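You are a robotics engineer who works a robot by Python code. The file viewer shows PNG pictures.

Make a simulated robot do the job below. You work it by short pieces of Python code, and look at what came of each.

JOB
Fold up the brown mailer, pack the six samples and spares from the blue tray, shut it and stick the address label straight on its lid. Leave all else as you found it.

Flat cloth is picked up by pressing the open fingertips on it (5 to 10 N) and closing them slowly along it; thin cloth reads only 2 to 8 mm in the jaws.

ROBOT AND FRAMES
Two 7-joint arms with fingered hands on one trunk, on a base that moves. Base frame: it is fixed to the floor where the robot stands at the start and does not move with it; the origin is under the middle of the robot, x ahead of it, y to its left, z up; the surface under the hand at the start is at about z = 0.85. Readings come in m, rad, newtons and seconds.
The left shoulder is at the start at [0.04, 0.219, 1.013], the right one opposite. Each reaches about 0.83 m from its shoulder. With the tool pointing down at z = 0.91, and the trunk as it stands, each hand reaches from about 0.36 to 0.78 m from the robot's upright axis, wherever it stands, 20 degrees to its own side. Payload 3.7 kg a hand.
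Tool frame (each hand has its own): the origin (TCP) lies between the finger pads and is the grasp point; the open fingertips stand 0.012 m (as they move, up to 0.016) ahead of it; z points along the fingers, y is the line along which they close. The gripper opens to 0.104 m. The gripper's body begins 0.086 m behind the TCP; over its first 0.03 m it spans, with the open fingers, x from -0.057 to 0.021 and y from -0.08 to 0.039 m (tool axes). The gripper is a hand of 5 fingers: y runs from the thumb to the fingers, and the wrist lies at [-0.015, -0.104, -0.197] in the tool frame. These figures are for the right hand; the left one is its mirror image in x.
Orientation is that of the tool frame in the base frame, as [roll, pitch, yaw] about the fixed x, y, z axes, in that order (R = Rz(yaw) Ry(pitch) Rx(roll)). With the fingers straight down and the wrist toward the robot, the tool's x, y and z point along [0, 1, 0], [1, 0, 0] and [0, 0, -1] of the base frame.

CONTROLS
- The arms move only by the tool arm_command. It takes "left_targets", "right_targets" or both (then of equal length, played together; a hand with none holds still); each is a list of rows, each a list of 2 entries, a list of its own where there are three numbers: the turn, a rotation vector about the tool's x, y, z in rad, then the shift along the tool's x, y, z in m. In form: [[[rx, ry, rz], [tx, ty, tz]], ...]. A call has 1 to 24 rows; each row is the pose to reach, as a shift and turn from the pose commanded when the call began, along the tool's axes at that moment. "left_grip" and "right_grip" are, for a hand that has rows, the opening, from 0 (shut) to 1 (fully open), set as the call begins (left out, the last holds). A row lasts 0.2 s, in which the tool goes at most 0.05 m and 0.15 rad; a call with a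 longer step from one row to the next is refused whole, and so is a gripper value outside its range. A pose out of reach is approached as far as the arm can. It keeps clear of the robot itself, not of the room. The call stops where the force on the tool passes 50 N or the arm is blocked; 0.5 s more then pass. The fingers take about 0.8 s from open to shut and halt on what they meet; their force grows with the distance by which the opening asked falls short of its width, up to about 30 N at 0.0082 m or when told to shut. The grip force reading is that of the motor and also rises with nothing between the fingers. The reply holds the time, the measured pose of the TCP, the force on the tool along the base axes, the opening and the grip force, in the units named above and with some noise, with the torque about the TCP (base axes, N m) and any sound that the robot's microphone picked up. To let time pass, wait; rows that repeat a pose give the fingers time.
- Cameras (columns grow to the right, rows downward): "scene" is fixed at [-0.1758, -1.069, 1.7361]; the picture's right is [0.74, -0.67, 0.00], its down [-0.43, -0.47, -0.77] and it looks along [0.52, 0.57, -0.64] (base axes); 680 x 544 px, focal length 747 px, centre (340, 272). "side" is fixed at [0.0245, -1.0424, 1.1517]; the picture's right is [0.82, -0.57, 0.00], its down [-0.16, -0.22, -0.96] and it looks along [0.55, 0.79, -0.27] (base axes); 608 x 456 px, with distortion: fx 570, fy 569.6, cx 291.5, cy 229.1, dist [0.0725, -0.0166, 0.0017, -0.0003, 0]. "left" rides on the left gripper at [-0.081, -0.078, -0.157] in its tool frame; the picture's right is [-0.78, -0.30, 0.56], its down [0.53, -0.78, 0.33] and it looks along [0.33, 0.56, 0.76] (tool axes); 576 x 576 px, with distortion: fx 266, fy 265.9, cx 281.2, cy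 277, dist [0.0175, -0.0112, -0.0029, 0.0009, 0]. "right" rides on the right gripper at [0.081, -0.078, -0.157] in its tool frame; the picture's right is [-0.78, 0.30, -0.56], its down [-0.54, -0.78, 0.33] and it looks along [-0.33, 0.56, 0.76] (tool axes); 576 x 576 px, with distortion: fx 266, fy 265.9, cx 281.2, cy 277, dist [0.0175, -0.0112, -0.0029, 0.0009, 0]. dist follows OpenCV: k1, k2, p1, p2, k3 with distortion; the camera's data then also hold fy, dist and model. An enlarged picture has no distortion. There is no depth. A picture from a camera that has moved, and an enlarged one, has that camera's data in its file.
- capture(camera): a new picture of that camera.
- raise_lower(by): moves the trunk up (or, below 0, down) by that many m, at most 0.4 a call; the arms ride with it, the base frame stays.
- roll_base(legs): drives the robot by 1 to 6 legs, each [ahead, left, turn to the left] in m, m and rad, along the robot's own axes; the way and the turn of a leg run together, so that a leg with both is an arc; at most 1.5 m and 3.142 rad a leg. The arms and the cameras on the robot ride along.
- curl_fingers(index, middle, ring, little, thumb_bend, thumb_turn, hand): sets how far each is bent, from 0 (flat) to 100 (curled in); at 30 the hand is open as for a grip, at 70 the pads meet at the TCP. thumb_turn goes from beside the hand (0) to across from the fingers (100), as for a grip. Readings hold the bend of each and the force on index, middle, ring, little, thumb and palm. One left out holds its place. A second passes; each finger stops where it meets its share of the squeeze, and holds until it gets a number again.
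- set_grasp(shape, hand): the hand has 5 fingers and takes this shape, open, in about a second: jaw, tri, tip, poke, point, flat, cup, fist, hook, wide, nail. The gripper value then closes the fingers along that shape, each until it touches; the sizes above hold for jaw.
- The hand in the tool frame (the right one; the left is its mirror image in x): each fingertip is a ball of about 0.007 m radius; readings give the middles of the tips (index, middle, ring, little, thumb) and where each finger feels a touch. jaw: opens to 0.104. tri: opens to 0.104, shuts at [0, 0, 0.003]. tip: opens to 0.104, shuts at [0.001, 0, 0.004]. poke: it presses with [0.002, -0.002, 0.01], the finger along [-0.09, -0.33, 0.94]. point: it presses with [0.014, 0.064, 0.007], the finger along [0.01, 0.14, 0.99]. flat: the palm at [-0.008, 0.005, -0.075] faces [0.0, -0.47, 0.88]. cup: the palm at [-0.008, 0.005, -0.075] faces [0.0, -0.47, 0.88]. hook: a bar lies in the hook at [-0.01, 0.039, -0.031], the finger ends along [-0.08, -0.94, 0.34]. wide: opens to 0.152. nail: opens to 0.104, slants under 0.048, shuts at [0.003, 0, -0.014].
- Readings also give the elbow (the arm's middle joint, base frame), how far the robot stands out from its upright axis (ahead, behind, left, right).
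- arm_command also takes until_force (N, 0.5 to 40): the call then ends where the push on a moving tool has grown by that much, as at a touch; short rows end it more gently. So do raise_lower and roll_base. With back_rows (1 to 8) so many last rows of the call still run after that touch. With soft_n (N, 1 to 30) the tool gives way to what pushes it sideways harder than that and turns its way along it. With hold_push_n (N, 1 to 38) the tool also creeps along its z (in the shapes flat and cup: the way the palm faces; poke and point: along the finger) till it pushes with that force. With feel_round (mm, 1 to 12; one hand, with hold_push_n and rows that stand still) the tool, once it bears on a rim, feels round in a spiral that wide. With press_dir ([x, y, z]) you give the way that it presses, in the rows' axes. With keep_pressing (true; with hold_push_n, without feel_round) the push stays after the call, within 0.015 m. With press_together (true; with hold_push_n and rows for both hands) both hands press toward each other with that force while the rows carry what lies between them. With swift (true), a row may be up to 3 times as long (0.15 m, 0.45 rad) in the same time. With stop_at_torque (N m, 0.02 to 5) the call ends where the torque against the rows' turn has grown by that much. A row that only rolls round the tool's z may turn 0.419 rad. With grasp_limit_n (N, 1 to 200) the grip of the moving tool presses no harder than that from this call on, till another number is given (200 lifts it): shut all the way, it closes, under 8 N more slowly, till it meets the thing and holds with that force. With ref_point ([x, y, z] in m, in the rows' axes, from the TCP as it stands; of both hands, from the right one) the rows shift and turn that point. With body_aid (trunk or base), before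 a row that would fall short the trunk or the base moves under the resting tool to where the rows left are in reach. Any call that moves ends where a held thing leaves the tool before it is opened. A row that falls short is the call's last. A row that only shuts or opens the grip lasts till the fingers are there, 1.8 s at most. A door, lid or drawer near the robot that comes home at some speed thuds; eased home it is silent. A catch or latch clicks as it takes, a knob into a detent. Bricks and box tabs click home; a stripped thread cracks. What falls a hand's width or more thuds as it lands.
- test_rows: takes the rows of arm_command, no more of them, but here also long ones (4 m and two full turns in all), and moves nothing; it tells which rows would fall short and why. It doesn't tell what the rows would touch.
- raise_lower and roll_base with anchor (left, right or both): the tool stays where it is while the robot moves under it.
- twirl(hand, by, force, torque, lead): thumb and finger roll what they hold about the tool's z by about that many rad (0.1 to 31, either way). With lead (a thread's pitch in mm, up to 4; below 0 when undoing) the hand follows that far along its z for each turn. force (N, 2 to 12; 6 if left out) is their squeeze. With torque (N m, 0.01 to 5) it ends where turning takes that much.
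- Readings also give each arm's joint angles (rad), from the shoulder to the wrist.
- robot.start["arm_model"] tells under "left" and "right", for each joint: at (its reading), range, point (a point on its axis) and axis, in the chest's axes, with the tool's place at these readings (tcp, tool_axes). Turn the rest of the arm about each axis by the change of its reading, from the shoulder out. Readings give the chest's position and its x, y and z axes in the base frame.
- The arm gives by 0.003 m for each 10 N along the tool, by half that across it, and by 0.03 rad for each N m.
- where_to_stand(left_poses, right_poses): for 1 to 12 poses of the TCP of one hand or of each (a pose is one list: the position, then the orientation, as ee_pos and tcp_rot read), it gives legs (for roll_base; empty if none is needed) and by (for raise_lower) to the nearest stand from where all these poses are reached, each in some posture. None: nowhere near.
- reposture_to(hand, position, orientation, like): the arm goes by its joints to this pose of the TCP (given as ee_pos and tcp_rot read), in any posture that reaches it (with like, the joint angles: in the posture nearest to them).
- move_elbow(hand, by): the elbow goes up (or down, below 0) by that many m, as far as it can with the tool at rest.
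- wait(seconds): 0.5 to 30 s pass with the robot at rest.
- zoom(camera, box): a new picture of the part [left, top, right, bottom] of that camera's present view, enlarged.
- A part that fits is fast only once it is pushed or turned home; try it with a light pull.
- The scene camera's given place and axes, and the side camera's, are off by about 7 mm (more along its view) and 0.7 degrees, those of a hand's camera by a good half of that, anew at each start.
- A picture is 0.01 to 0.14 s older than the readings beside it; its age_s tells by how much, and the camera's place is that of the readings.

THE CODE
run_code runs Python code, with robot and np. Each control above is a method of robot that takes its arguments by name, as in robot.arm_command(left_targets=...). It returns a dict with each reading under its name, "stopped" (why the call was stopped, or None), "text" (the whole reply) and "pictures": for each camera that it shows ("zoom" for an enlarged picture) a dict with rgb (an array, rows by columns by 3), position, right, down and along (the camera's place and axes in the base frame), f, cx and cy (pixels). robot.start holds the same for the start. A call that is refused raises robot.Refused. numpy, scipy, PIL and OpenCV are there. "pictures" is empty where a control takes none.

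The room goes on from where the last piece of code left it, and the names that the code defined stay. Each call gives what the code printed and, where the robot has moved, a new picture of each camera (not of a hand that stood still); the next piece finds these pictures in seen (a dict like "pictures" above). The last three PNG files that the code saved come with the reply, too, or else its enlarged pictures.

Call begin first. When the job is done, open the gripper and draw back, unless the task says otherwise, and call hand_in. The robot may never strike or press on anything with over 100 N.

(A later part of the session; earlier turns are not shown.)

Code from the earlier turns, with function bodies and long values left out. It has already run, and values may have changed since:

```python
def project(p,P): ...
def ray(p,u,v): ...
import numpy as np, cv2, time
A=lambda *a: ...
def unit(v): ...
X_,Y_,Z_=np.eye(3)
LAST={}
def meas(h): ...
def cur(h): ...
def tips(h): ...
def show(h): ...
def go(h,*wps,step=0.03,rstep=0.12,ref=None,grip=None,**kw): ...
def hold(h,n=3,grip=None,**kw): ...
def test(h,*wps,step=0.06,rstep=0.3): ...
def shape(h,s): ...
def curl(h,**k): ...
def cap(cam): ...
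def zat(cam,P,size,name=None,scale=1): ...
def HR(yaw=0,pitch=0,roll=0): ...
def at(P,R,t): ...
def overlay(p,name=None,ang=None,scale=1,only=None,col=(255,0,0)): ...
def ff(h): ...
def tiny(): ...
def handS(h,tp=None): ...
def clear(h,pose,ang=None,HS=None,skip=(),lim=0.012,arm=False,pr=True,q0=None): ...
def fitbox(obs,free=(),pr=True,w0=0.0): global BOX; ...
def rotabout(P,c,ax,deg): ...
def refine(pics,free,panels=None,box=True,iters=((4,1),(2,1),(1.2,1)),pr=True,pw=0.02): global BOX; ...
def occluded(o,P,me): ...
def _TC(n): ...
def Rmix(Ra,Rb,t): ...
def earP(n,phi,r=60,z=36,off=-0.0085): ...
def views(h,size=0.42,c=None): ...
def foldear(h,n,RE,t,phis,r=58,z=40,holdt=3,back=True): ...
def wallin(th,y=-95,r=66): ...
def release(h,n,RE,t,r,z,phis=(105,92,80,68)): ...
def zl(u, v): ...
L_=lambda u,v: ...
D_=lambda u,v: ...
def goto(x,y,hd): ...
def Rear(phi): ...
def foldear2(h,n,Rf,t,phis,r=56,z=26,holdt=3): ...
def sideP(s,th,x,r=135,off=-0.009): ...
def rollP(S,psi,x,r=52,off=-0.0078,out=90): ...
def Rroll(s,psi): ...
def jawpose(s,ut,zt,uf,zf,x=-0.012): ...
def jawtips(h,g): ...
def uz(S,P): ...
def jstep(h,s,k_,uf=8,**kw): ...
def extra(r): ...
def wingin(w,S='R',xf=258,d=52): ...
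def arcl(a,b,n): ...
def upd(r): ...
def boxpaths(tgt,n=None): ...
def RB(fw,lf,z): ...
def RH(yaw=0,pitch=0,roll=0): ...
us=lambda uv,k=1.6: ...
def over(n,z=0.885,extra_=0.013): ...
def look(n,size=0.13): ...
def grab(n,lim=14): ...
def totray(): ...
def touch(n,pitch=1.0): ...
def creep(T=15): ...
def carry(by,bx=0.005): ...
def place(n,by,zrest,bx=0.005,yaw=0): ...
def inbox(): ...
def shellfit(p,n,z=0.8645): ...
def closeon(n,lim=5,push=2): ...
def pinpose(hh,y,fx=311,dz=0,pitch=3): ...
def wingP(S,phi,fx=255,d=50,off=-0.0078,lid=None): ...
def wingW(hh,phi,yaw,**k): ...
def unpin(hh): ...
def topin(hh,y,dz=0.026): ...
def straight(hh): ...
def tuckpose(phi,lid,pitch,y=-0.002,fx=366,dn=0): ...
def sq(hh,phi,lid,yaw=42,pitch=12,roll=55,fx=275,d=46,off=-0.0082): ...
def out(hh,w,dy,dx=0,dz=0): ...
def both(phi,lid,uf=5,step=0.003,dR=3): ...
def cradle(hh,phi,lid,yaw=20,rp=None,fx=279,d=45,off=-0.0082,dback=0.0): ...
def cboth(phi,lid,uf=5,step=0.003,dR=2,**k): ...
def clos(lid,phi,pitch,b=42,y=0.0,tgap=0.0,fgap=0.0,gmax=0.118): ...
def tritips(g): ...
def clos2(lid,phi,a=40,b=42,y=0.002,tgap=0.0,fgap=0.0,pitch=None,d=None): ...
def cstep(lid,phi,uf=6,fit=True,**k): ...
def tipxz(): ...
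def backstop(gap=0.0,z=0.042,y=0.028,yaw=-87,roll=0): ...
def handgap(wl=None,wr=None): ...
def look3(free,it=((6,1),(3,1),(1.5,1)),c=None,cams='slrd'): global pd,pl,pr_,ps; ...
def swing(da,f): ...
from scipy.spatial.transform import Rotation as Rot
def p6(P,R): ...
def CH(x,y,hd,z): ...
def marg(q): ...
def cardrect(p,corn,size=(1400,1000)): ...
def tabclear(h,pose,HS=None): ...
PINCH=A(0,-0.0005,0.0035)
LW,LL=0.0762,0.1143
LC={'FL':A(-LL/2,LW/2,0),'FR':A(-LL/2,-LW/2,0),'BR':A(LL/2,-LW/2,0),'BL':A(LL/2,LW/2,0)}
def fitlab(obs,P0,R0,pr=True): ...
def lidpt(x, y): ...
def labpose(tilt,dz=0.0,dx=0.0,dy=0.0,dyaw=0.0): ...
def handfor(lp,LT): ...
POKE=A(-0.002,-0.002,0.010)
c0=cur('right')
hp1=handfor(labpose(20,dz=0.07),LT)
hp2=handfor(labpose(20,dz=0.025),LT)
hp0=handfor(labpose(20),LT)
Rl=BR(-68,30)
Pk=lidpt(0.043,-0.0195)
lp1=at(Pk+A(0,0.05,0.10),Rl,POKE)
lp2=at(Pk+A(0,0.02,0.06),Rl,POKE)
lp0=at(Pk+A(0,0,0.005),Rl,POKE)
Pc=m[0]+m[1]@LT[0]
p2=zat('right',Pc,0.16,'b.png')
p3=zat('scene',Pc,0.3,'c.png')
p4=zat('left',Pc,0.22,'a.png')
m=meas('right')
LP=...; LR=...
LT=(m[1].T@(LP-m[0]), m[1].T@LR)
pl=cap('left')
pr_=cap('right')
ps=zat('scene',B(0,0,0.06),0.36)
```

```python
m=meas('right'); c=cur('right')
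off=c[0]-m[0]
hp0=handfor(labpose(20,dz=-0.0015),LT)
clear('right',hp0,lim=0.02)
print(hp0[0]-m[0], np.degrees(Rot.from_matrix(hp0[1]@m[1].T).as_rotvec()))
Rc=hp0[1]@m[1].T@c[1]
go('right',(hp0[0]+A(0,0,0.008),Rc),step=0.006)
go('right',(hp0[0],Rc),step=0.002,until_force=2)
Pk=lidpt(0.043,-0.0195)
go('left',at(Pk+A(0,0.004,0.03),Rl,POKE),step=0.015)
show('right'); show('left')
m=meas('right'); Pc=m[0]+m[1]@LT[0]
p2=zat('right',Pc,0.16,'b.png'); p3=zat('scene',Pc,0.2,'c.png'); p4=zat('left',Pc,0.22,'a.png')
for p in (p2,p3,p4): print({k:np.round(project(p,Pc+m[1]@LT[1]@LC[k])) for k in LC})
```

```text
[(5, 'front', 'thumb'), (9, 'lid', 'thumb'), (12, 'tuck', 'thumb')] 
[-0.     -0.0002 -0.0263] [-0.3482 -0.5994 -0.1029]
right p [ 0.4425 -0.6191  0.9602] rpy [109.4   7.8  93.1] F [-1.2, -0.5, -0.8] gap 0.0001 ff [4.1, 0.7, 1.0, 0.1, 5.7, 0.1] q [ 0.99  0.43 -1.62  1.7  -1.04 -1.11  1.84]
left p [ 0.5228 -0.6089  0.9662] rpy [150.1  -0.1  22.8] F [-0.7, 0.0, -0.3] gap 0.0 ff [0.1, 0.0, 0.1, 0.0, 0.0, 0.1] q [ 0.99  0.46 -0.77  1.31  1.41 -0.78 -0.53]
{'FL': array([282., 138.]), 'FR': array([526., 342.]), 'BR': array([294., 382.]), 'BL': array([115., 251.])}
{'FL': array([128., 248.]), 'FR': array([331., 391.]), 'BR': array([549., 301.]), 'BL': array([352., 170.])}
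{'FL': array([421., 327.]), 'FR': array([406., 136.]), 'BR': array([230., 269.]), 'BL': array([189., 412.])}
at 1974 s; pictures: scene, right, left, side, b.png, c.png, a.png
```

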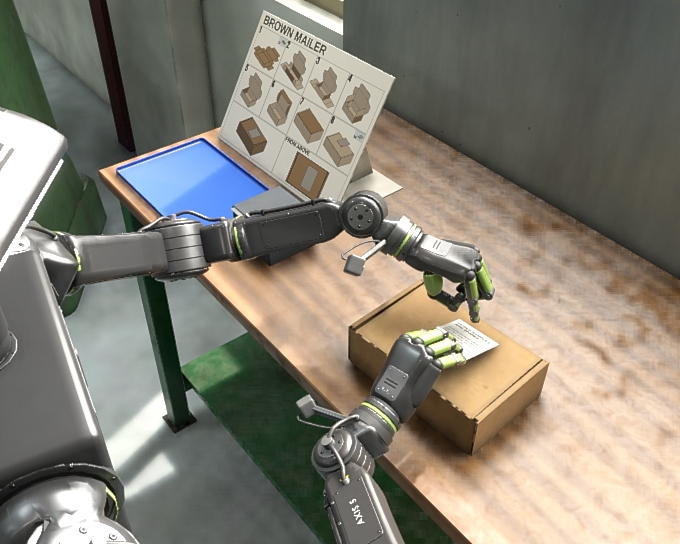

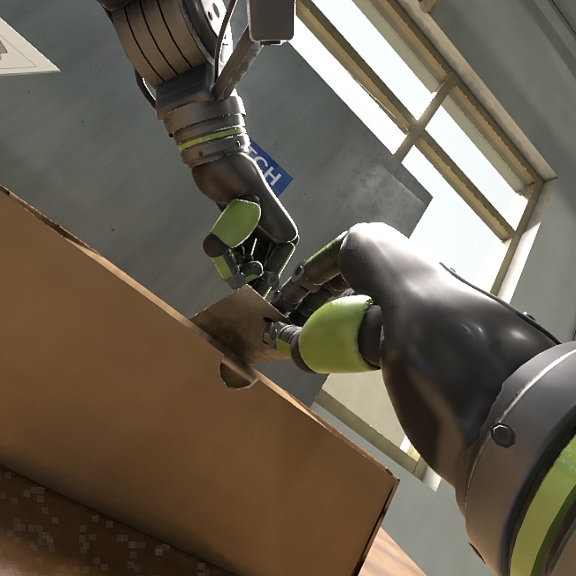

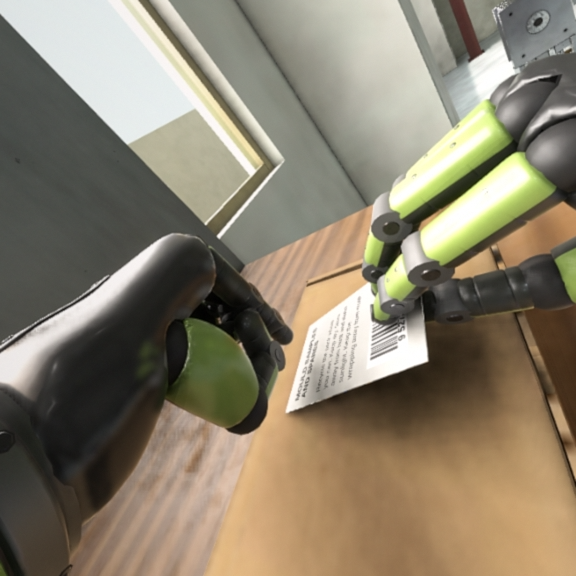

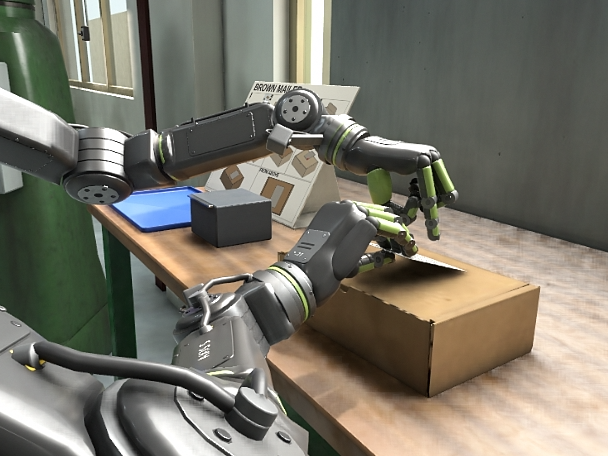

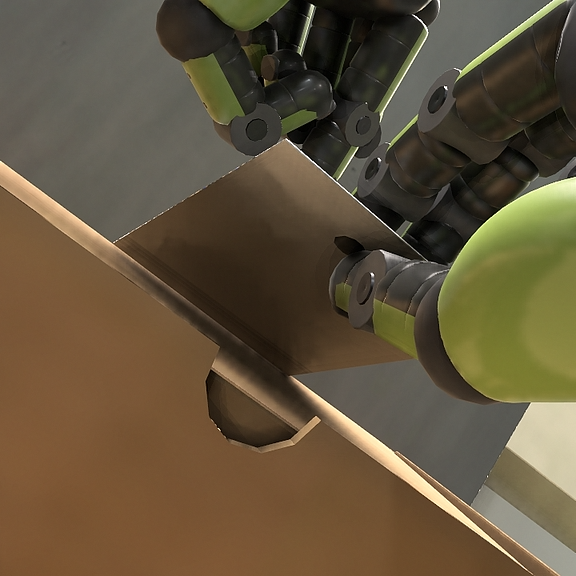

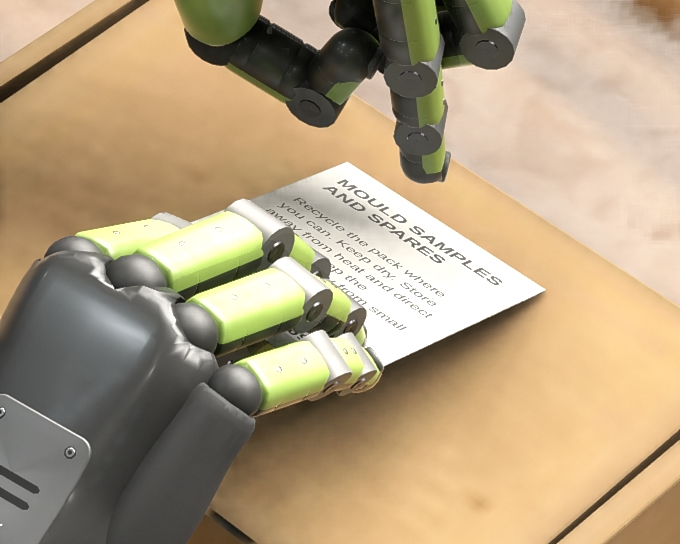

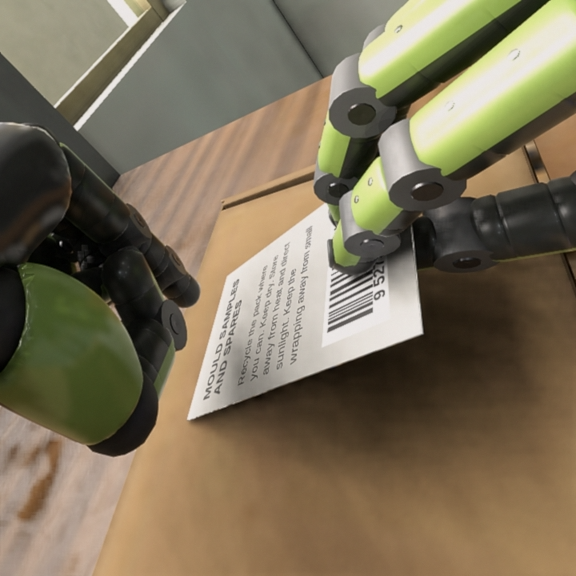

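```python
LP,LR=fitlab([(p2,'FL',(286,138)),(p2,'BL',(114,242)),(p2,'BR',(291,375)),(p3,'BL',(347,162)),(p3,'BR',(546,290)),(p4,'FL',(424,335)),(p4,'BL',(188,419)),(p4,'BR',(227,276))],Pc,m[1]@LT[1])
print({k:toB(LP+LR@LC[k]) for k in LC})
Pk=LP+LR@A(LL/2-0.014,0,0); print(toB(Pk))
ml=meas('left'); cl=cur('left'); print(cl[0]-ml[0])
go('left',at(Pk+A(0.002,0,0.008),Rl,POKE),step=0.01)
hold('left',3); print(LAST['left_mean force'])
go('left',at(Pk+A(0.002,0,-0.004),Rl,POKE),step=0.001,until_force=1.5)
hold('left',3); print(LAST['left_mean force'],LAST.get('left_touch'))
show('left'); show('right'); print(toB(tips('left')[0]))
p3=zat('scene',Pc,0.2,'c.png'); p4=zat('left',Pc,0.22,'a.png'); p5=zat('side',Pc,0.2,'b.png')
```

```text
label [ 0.4832 -0.6166  0.9461] rpy [ 0.2768 19.3084  1.8715] res mm [-2.1 -0.2 -1.   0.2 -0.7 -0.1 -0.4  0.3 -0.5  0.4  0.2 -1.7 -1.  -0.7 -0.3 -1.4]
{'FL': array([-0.0518,  0.0185,  0.1152]), 'FR': array([-0.0503, -0.0577,  0.1149]), 'BR': array([ 0.0575, -0.0555,  0.0771]), 'BL': array([0.0561, 0.0207, 0.0774])}
[ 0.0436 -0.0177  0.0819]
[ 0.0011 -0.0004  0.0016]
[-0.18, -0.33, -0.1]
  >> stopped in row 11 (left hand): the force on the tool changed by as much as was asked; the commanded pose now lies on the row's line, as far along as the tool got stopped in row 11 (left hand): the force on the tool changed by as much as was asked; the commanded pose now lies on the row's line, as far along as the tool got
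[0.21, -0.15, 1.35] [[-0.0042, -0.0022, 0.0077], None, None, None, None]
left p [ 0.5262 -0.6114  0.94  ] rpy [150.1  -0.1  22.8] F [0.2, -0.4, 2.4] gap 0.0 ff [1.5, 0.0, 0.0, 0.1, 0.1, 0.0] q [ 0.95  0.44 -0.77  1.26  1.43 -0.75 -0.6 ]
right p [ 0.4422 -0.6187  0.9611] rpy [109.4   7.8  93.1] F [1.0, 1.0, -0.2] gap 0.0006 ff [3.4, 0.9, 1.0, 0.0, 5.5, 0.0] q [ 0.99  0.43 -1.62  1.7  -1.04 -1.1   1.84]
[ 0.0445 -0.0171  0.0883]
at 1979 s; pictures: scene, left, side, c.png, a.png, b.png
```

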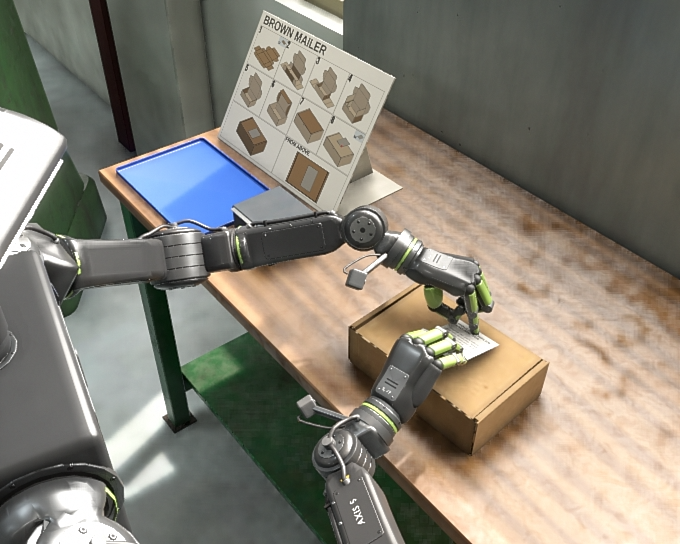

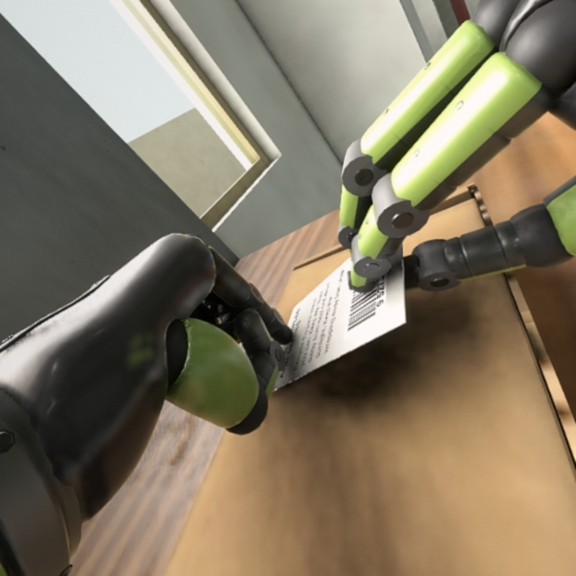

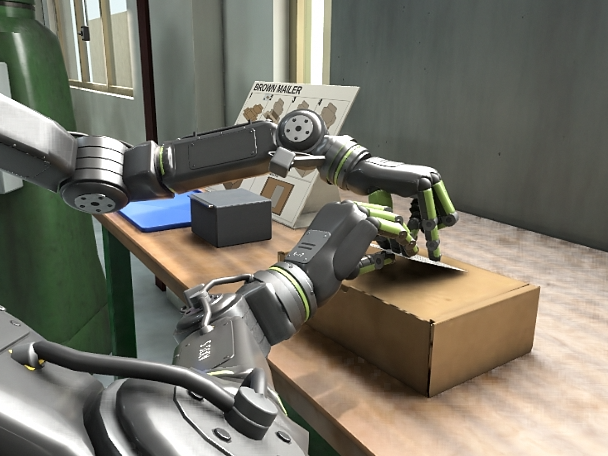

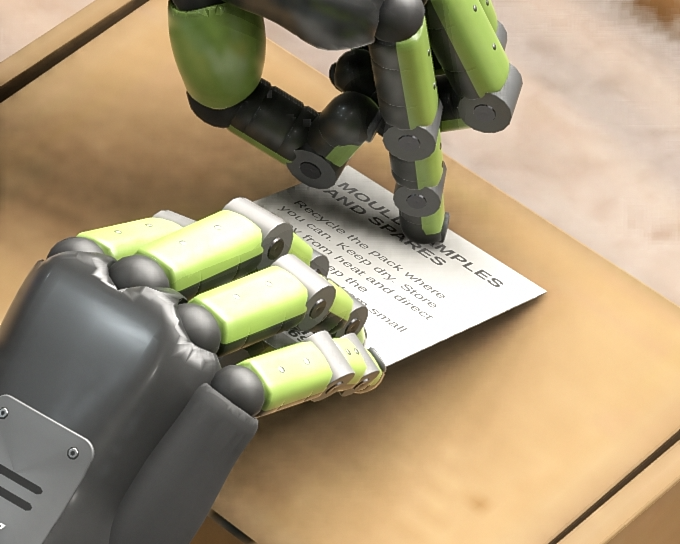

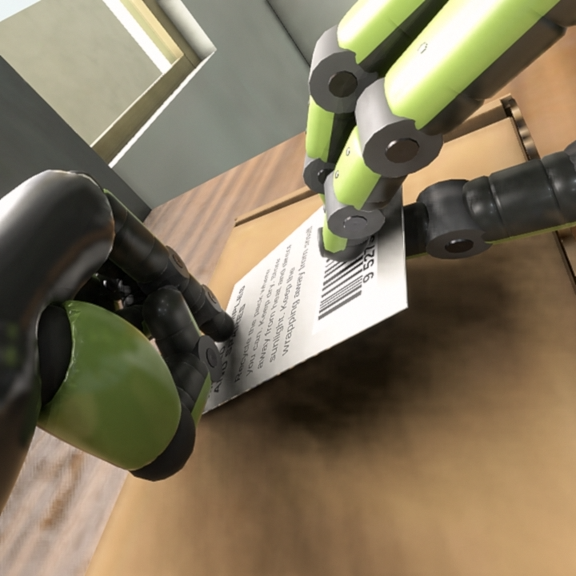

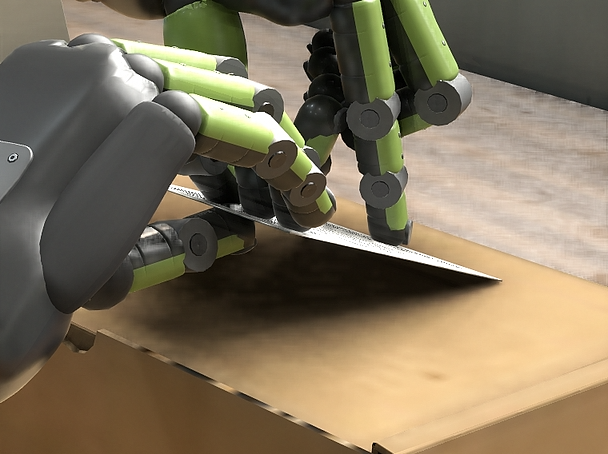

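```python
from scipy.ndimage import map_coordinates, gaussian_filter
def edgepts(p,Pa,Pb,t0=0.05,t1=0.95,n=30,w=8,ch=None):
    im=p['rgb'].astype(float)
    im=gaussian_filter(im,(0.8,0.8,0))
    a=np.ravel(project(p,Pa)); b=np.ravel(project(p,Pb)); d=unit(b-a); nn=A(-d[1],d[0])
    out=[]
    s=np.arange(-w,w+0.01,0.25)
    for t in np.linspace(t0,t1,n):
        c=np.ravel(project(p,Pa+(Pb-Pa)*t))
        xy=c[None]+s[:,None]*nn[None]
        if xy.min()<2 or xy[:,0].max()>im.shape[1]-2 or xy[:,1].max()>im.shape[0]-2: continue
        v=np.stack([map_coordinates(im[...,k],[xy[:,1],xy[:,0]],order=1) for k in range(3)],1)
        g=np.linalg.norm(np.gradient(v,axis=0),axis=1) if ch is None else np.abs(np.gradient(v[:,ch]))
        i=np.argmax(g); lo,hi=max(i-4,0),min(i+5,len(s))
        out.append(c+nn*np.sum(s[lo:hi]*g[lo:hi])/np.sum(g[lo:hi]))
    return np.array(out)
def onplane(p,uv,P0,N):
    o,d=ray(p,*uv); o=np.array(o); d=np.array(d)
    return o+d*((P0-o)@N)/(d@N)
def lineang(p,pts,P0,N,axis):
    W=np.array([toB(onplane(p,uv,P0,N)) for uv in pts])
    x,y=(W[:,0],W[:,1]) if axis==0 else (W[:,1],W[:,0])
    k=np.ones(len(x),bool)
    for _ in range(4):
        c=np.polyfit(x[k],y[k],1); r=y-np.polyval(c,x); k=np.abs(r)<max(2.5*np.median(np.abs(r))*1.48,0.0001)
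    ang=np.degrees(np.arctan(c[0]))*(1 if axis==0 else -1)
    return round(ang,2), round(float(np.mean(y[k])),4), int(k.sum()), round(float(np.std(r[k])*1000),2)
Cn={k:LP+LR@LC[k] for k in LC}
N=LR[:,2]
print('scene far edge',lineang(p3,edgepts(p3,Cn['BL'],Cn['BR'],0.55,0.95,ch=2),LP,N,1), lineang(p3,np.vstack([edgepts(p3,Cn['BL'],Cn['BR'],0.06,0.2,8,ch=2),edgepts(p3,Cn['BL'],Cn['BR'],0.55,0.95,ch=2)]),LP,N,1))
print('scene right edge',lineang(p3,edgepts(p3,Cn['BR'],Cn['FR'],0.05,0.6,ch=2),LP,N,0))
print('left left edge',lineang(p4,edgepts(p4,Cn['BL'],Cn['FL'],0.15,0.95,ch=2),LP,N,0))
print('left near edge',lineang(p4,edgepts(p4,Cn['FL'],Cn['FR'],0.05,0.5,ch=2),LP,N,1))
psb=zat('scene',B(0,0,0.06),0.36)
print('scene lid back edge',lineang(psb,np.vstack([edgepts(psb,lidpt(0.082,0.11),lidpt(0.082,-0.11),0.02,0.1,6,ch=2,w=6),edgepts(psb,lidpt(0.082,0.11),lidpt(0.082,-0.11),0.6,0.97,ch=2,w=6)]),lidpt(0.082,0),Z_,1))
tiny()
```

```text
scene far edge (np.float64(2.04), 0.0578, 30, 0.05) (np.float64(1.92), 0.0575, 37, 0.05)
scene right edge (np.float64(1.25), -0.0567, 30, 0.05)
left left edge (np.float64(1.99), 0.0196, 30, 0.14)
left near edge (np.float64(1.32), -0.05, 29, 0.08)
scene lid back edge (np.float64(-0.57), 0.0792, 31, 0.21)
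at 1979 s; pictures: z.png
```

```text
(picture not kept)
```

```python
c=cur('right')
piv=tips('left')[0]
Rz=Rot.from_euler('z',-1.8,degrees=True).as_matrix()
pn=piv+Rz@(c[0]-piv); print(pn-c[0])
m0=meas('right')
go('right',(pn,Rz@c[1]),step=0.0008,rstep=0.01)
hold('right',3)
print(meas('right')[0]-m0[0], LAST['right_mean force'], ff('left'))
LP=piv+Rz@(LP-piv); LR=Rz@LR
def measlab():
    global p3,p4,p5
    p3=zat('scene',Pc,0.2,'c.png'); p4=zat('left',Pc,0.22,'a.png')
    Cn={k:LP+LR@LC[k] for k in LC}; N=LR[:,2]
    print('scene far edge',lineang(p3,edgepts(p3,Cn['BL'],Cn['BR'],0.55,0.95,ch=2),LP,N,1), lineang(p3,np.vstack([edgepts(p3,Cn['BL'],Cn['BR'],0.08,0.2,8,ch=2),edgepts(p3,Cn['BL'],Cn['BR'],0.55,0.95,ch=2)]),LP,N,1))
    print('scene right edge',lineang(p3,edgepts(p3,Cn['BR'],Cn['FR'],0.05,0.6,ch=2),LP,N,0))
    print('left left edge',lineang(p4,edgepts(p4,Cn['BL'],Cn['FL'],0.15,0.95,ch=2),LP,N,0))
    print('left near edge',lineang(p4,edgepts(p4,Cn['FL'],Cn['FR'],0.05,0.5,ch=2),LP,N,1))
measlab()
```

```text
[-0.0001  0.0026  0.    ]
[-0.0012  0.0018 -0.0006] [-0.8, 0.29, -0.12] [3.4, 0.1, 0.0, 0.1, 0.0, 0.0]
scene far edge (np.float64(0.19), 0.0562, 30, 0.04) (np.float64(0.09), 0.0562, 38, 0.05)
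scene right edge (np.float64(-0.49), -0.056, 30, 0.04)
left left edge (np.float64(0.06), 0.0215, 30, 0.13)
left near edge (np.float64(-1.07), -0.0502, 27, 0.05)
at 1981 s; pictures: scene, side, c.png, a.png
```

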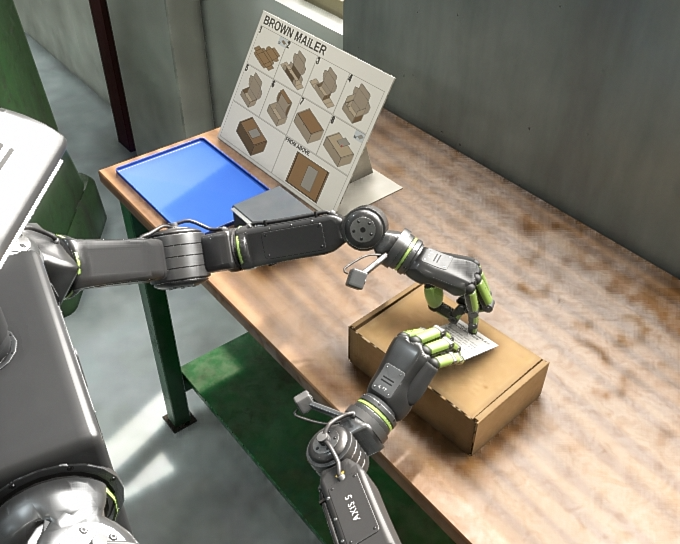

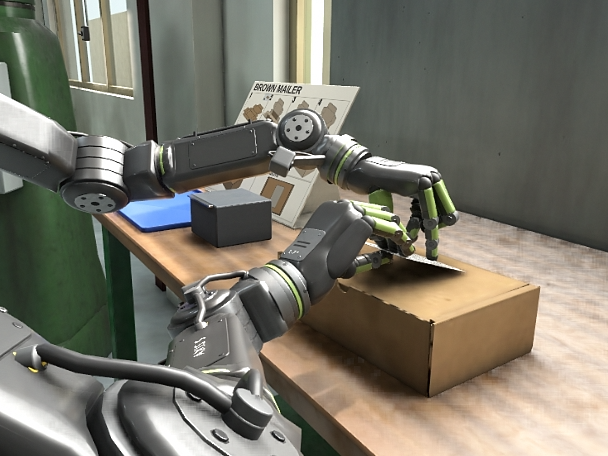

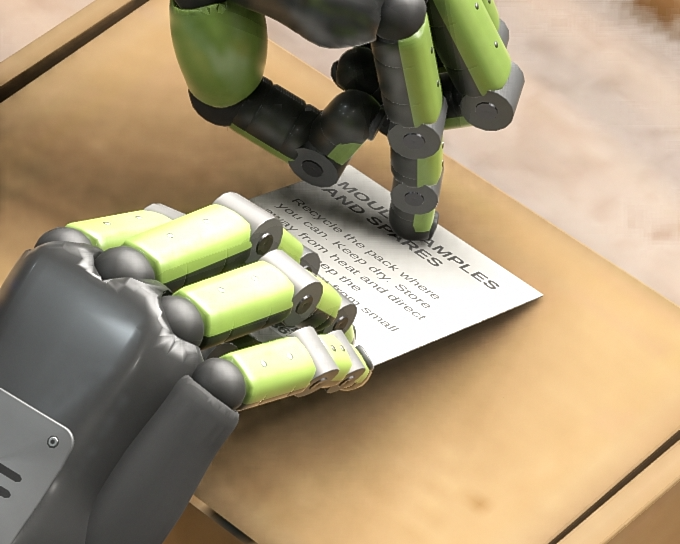

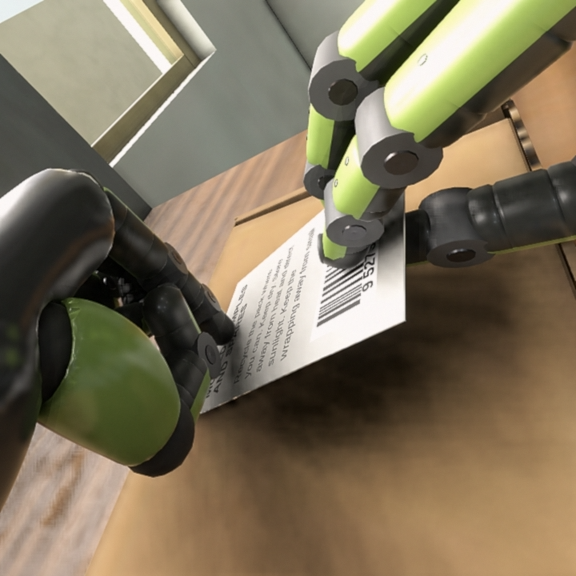

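```python
Rl_now=cur('left')[1]
pd_=list(map(float,Rl_now.T@unit(A(-0.1,0,-1))))
hold('left',4,hold_push_n=2.5,keep_pressing=True,press_dir=pd_)
show('left'); print(LAST['text'][:600])
print(LAST['right_bend'])
curl('right',index=52,middle=52,ring=52,little=45)
show('left'); show('right'); print(LAST['right_bend'], LAST['right_fingertips'], toB(tips('right')[4]))
measlab(); p5=zat('side',Pc,0.2,'b.png')
```

```text
left p [ 0.5269 -0.6119  0.945 ] rpy [150.   -0.1  22.8] F [0.7, 0.3, 3.9] gap 0.0 ff [4.0, 0.0, 0.0, 0.1, 0.0, 0.0] q [ 0.96  0.44 -0.76  1.26  1.43 -0.76 -0.6 ]
t: 1982.8
left_ee_pos: [0.5269, -0.6119, 0.945]
left_tcp_rot: [2.618, -0.002, 0.398]
left_ft_force: [0.7, 0.3, 3.9]
left_mean force: [2.75, -1.23, 4.5]
left_still pressing with: 2.5
left_wrist_torque: [0.02, 0.04, -0.01]
left_finger_gap: 0.0
left_gripper_force: 0.0
left_shape: poke
left_bend: [74.0, 93.0, 95.0, 96.0, 100.0, 100.0]
left_finger forces: [4.0, 0.0, 0.0, 0.1, 0.0, 0.0]
left_fingertips: [[-0.0052, -0.0089, -0.0011], [0.0093, -0.0043, -0.0464], [0.0253, -0.0069, -0.0555], [0.0373, -0.0089, -0.0601], [-0.0058, -0.0034, -0.0411]]
left_touch: [[-0.0083, -0.0081, 0.0069], -, -, -, -]
lef
[70.0, 71.0, 71.0, 71.0, 70.0, 100.0]
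left p [ 0.5268 -0.6111  0.9413] rpy [150.2  -0.1  22.8] F [-0.6, 0.6, 0.7] gap 0.0 ff [0.8, 0.0, 0.1, 0.1, 0.0, 0.0] q [ 0.95  0.44 -0.77  1.26  1.43 -0.76 -0.6 ]
right p [ 0.4414 -0.6168  0.9606] rpy [109.6   7.8  91.4] F [-0.1, -0.6, -0.7] gap 0.0054 ff [0.0, 0.0, 0.0, 0.0, 0.2, 0.0] q [ 0.98  0.41 -1.61  1.7  -1.02 -1.14  1.8 ]
[65.0, 67.0, 66.0, 61.0, 71.0, 100.0] [[0.0047, 0.0139, 0.0028], [-0.0099, 0.012, 0.0025], [-0.0277, 0.0118, 0.0007], [-0.0467, 0.0186, -0.009], [-0.0005, -0.0061, 0.0028]] [-0.0383 -0.0197  0.104 ]
scene far edge (np.float64(0.52), 0.056, 30, 0.04) (np.float64(0.37), 0.056, 35, 0.05)
scene right edge (np.float64(-1.12), -0.0557, 30, 0.04)
left left edge (np.float64(1.26), 0.0194, 30, 0.23)
left near edge (np.float64(0.21), -0.0486, 26, 0.03)
at 1984 s; pictures: scene, right, side, c.png, a.png, b.png
```

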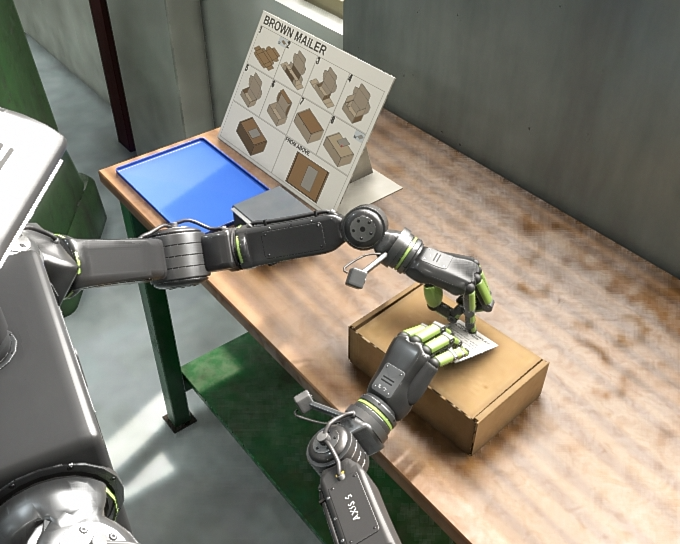

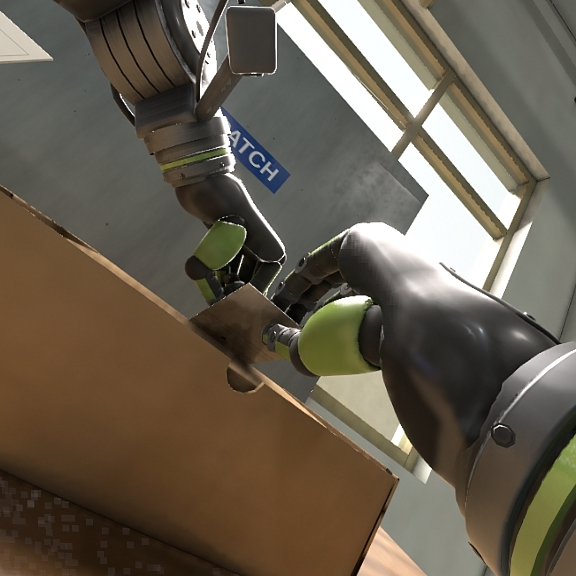

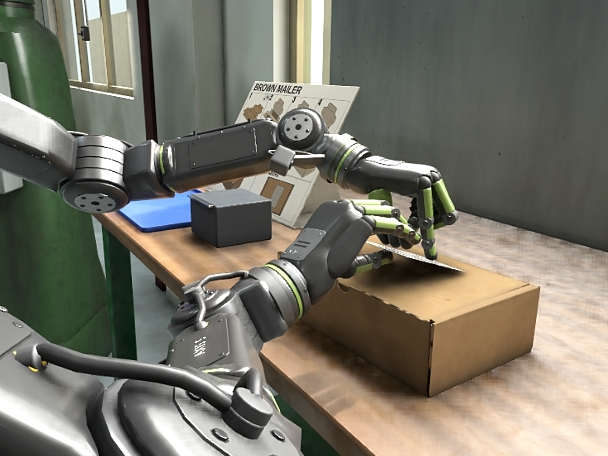

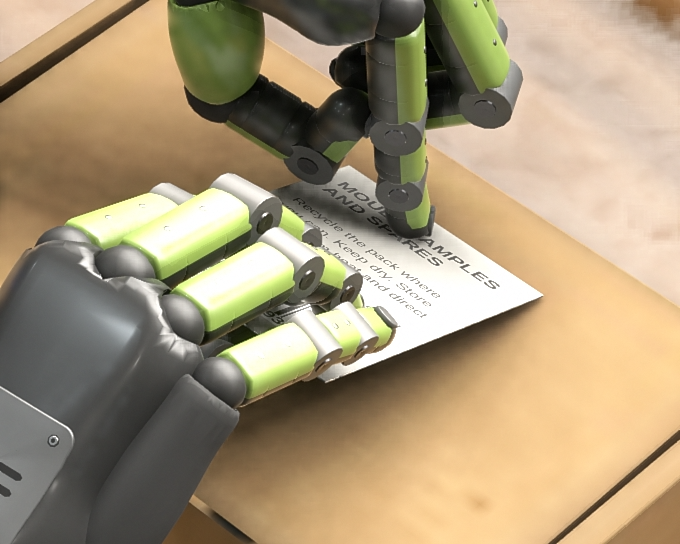

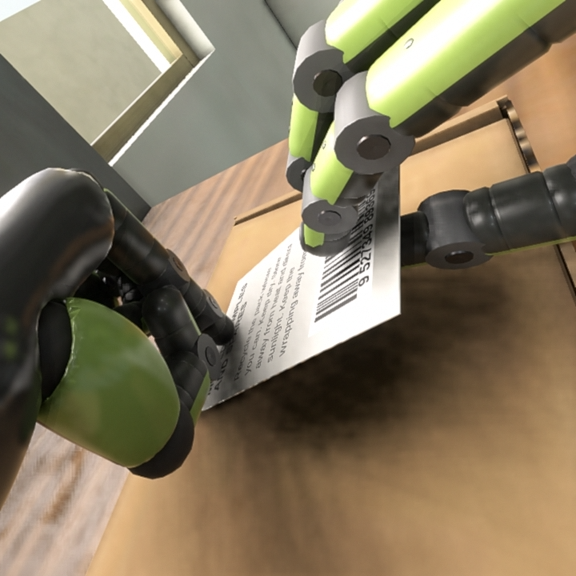

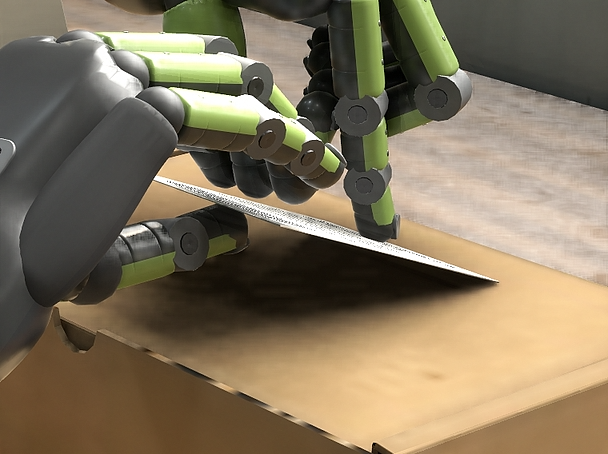

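```python
hold('right',2,grasp_limit_n=200)
print(LAST['right_bend'], LAST['right_fingertips'])
show('left'); print(LAST['left_bend'], LAST['left_fingertips'][0], LAST.get('left_touch'))
curl('right',index=35,middle=35,ring=35,little=30)
show('left'); show('right'); print(LAST['right_bend'], LAST['right_fingertips'], toB(tips('right')[4]))
print(LAST['left_bend'], LAST['left_fingertips'][0], LAST.get('left_touch'), 'still pressing' in LAST['text'])
print(handgap())
measlab(); p5=zat('side',Pc,0.2,'b.png')
```

```text
[53.0, 54.0, 53.0, 45.0, 74.0, 100.0] [[0.0073, 0.0302, 0.003], [-0.0107, 0.0283, 0.002], [-0.0287, 0.0285, 0.0017], [-0.0429, 0.0409, -0.0118], [-0.0005, -0.0061, 0.0028]]
left p [ 0.5264 -0.6109  0.9415] rpy [150.1  -0.1  22.8] F [-0.5, 0.4, 3.1] gap 0.0 ff [1.9, 0.0, 0.0, 0.0, 0.0, 0.0] q [ 0.95  0.44 -0.76  1.26  1.43 -0.75 -0.6 ]
[71.0, 93.0, 95.0, 96.0, 100.0, 100.0] [-0.0018, -0.0005, 0.0031] [[-0.0035, -0.0041, 0.0076], None, None, None, None]
left p [ 0.5244 -0.6109  0.9389] rpy [150.   -0.1  22.8] F [0.6, 0.4, 1.3] gap 0.0 ff [2.1, 0.0, 0.1, 0.1, 0.0, 0.1] q [ 0.94  0.44 -0.76  1.26  1.43 -0.75 -0.61]
right p [ 0.4412 -0.6169  0.9606] rpy [109.6   7.8  91.4] F [-0.3, 0.2, -0.7] gap 0.0438 ff [0.0, 0.0, 0.0, 0.0, 0.3, 0.0] q [ 0.98  0.41 -1.61  1.7  -1.02 -1.14  1.8 ]
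[34.0, 35.0, 35.0, 30.0, 75.0, 100.0] [[0.0057, 0.0532, 0.0048], [-0.0105, 0.0527, 0.0034], [-0.0277, 0.0529, -0.0002], [-0.044, 0.0576, -0.0192], [-0.0005, -0.0061, 0.0028]] [-0.0385 -0.0197  0.104 ]
[71.0, 93.0, 95.0, 96.0, 100.0, 100.0] [-0.0017, 0.0013, 0.0043] [[-0.0035, -0.0013, 0.0072], None, None, None, None] True
(27, 'palm', 'index_tip')
scene far edge (np.float64(0.85), 0.054, 29, 0.05) (np.float64(-6.51), 0.0553, 37, 1.31)
scene right edge (np.float64(-0.98), -0.055, 30, 0.06)
left left edge (np.float64(2.26), 0.0223, 29, 0.11)
left near edge (np.float64(0.18), -0.052, 27, 0.04)
at 1986 s; pictures: scene, right, left, side, c.png, a.png, b.png
```

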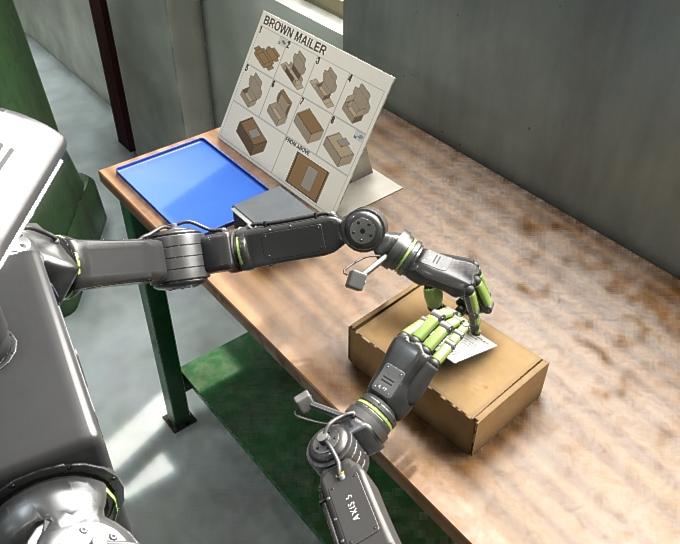

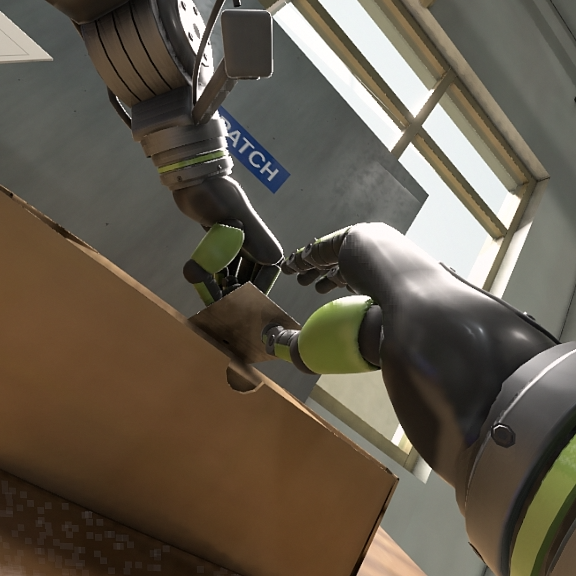

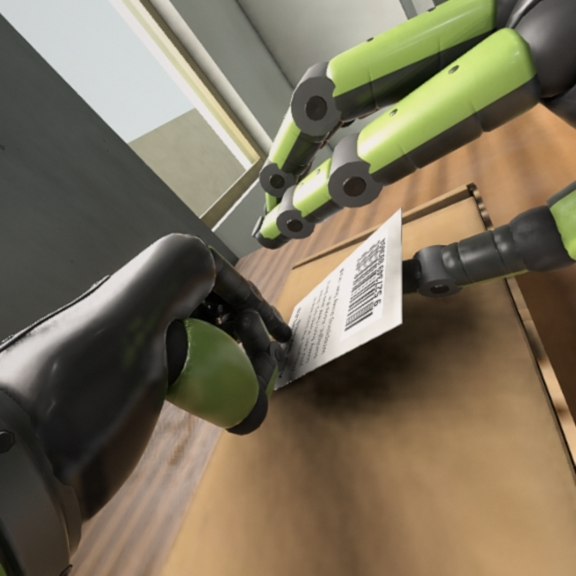

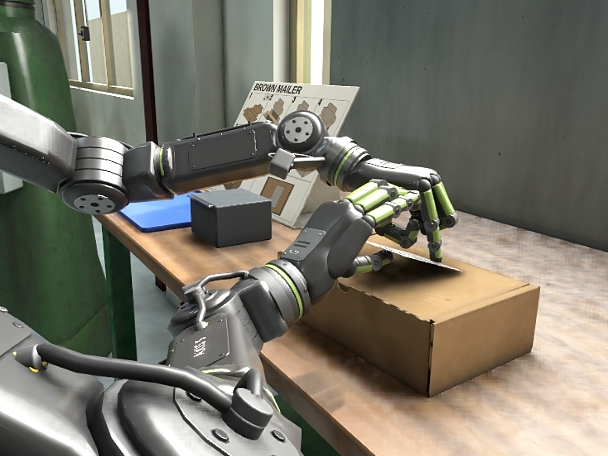

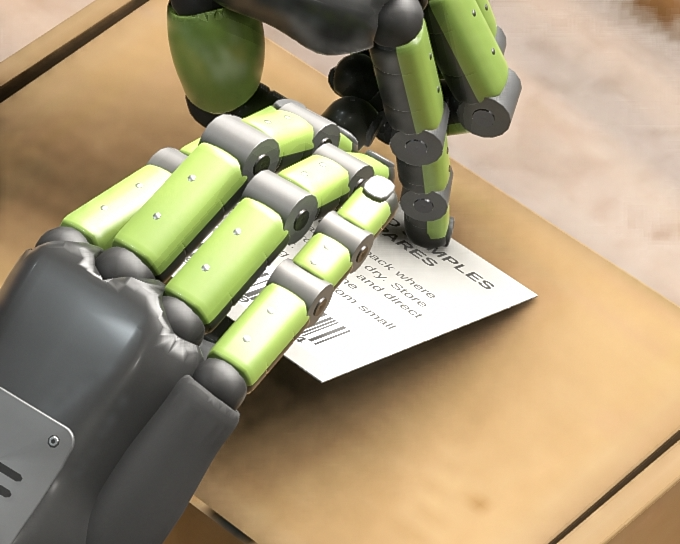

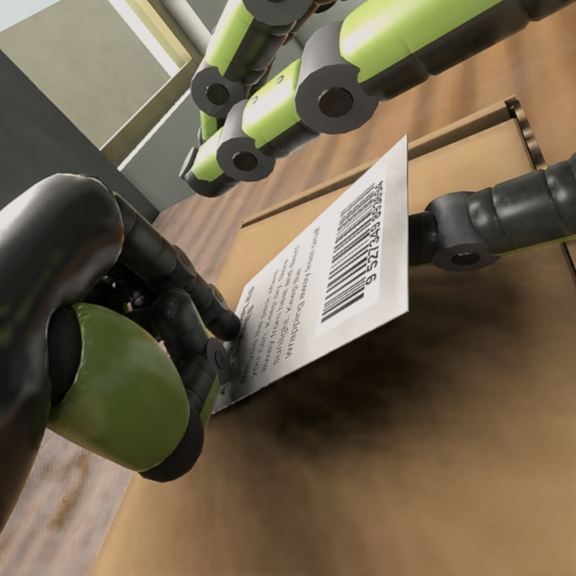

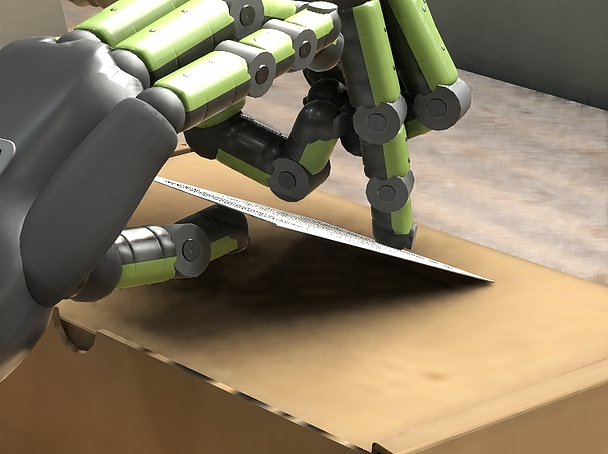

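```python
LP,LR=fitlab([(p3,'BR',(538,296)),(p3,'FR',(322,382)),(p4,'FL',(408,310)),(p4,'FR',(407,134)),(p4,'BR',(245,284)),(p5,'BR',(494,282))],LP,LR)
print({k:toB(LP+LR@LC[k]) for k in LC})
print(toB(tips('left')[0]))
tp=np.array(LAST['right_fingertips']); tp[:4]=np.array([[0.007,0.0302,0.003],[-0.0107,0.029,0.002],[-0.028,0.029,0.001],[-0.043,0.04,-0.012]])
HSr=handS('right',tp)
TH=tp[4].copy()
c=cur('right'); m=meas('right'); T0=m[0]+m[1]@TH
yb=B(0,1,0)-B(0,0,0)
for dp in (10,15,20,25):
    R=Rot.from_rotvec(yb*np.radians(dp)).as_matrix()@c[1]
    for hz in (0.020,0.016,0.013):
        T=lidpt(-0.043,-0.0197)+A(0,0,hz)
        pose=at(T,R,TH)
        print(dp,hz,handgap(None,pose),end=' '); clear('right',pose,HS=HSr,lim=0.012)
tiny()
```

```text
label [ 0.4818 -0.6153  0.9461] rpy [-0.3321 20.5304  0.8032] res mm [ 0.1  0.1 -0.3  0.8 -0.2  0.2 -0.4 -0.7 -0.8  0.1 -0.3  0.3]
{'FL': array([-0.0522,  0.0208,  0.116 ]), 'FR': array([-0.0519, -0.0554,  0.1164]), 'BR': array([ 0.0552, -0.0552,  0.0763]), 'BL': array([0.0549, 0.021 , 0.0759])}
[ 0.0438 -0.017   0.0858]
Traceback (most recent call last):
  File "code204", line 12, in <module>
    T=lidpt(-0.043,-0.0197)+A(0,0,hz)
      ~~~~~^^^^^^^^^^^^^^^^
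  File "code194", line 3, in lidpt
    a=panP('lid',158.5,0,-0.00165); b=panP('lid',316.5,0,-0.00165)
ValueError: setting an array element with a sequence. The requested array has an inhomogeneous shape after 1 dimensions. The detected shape was (3,) + inhomogeneous part.
at 1986 s; pictures: none, as the robot has not moved
```

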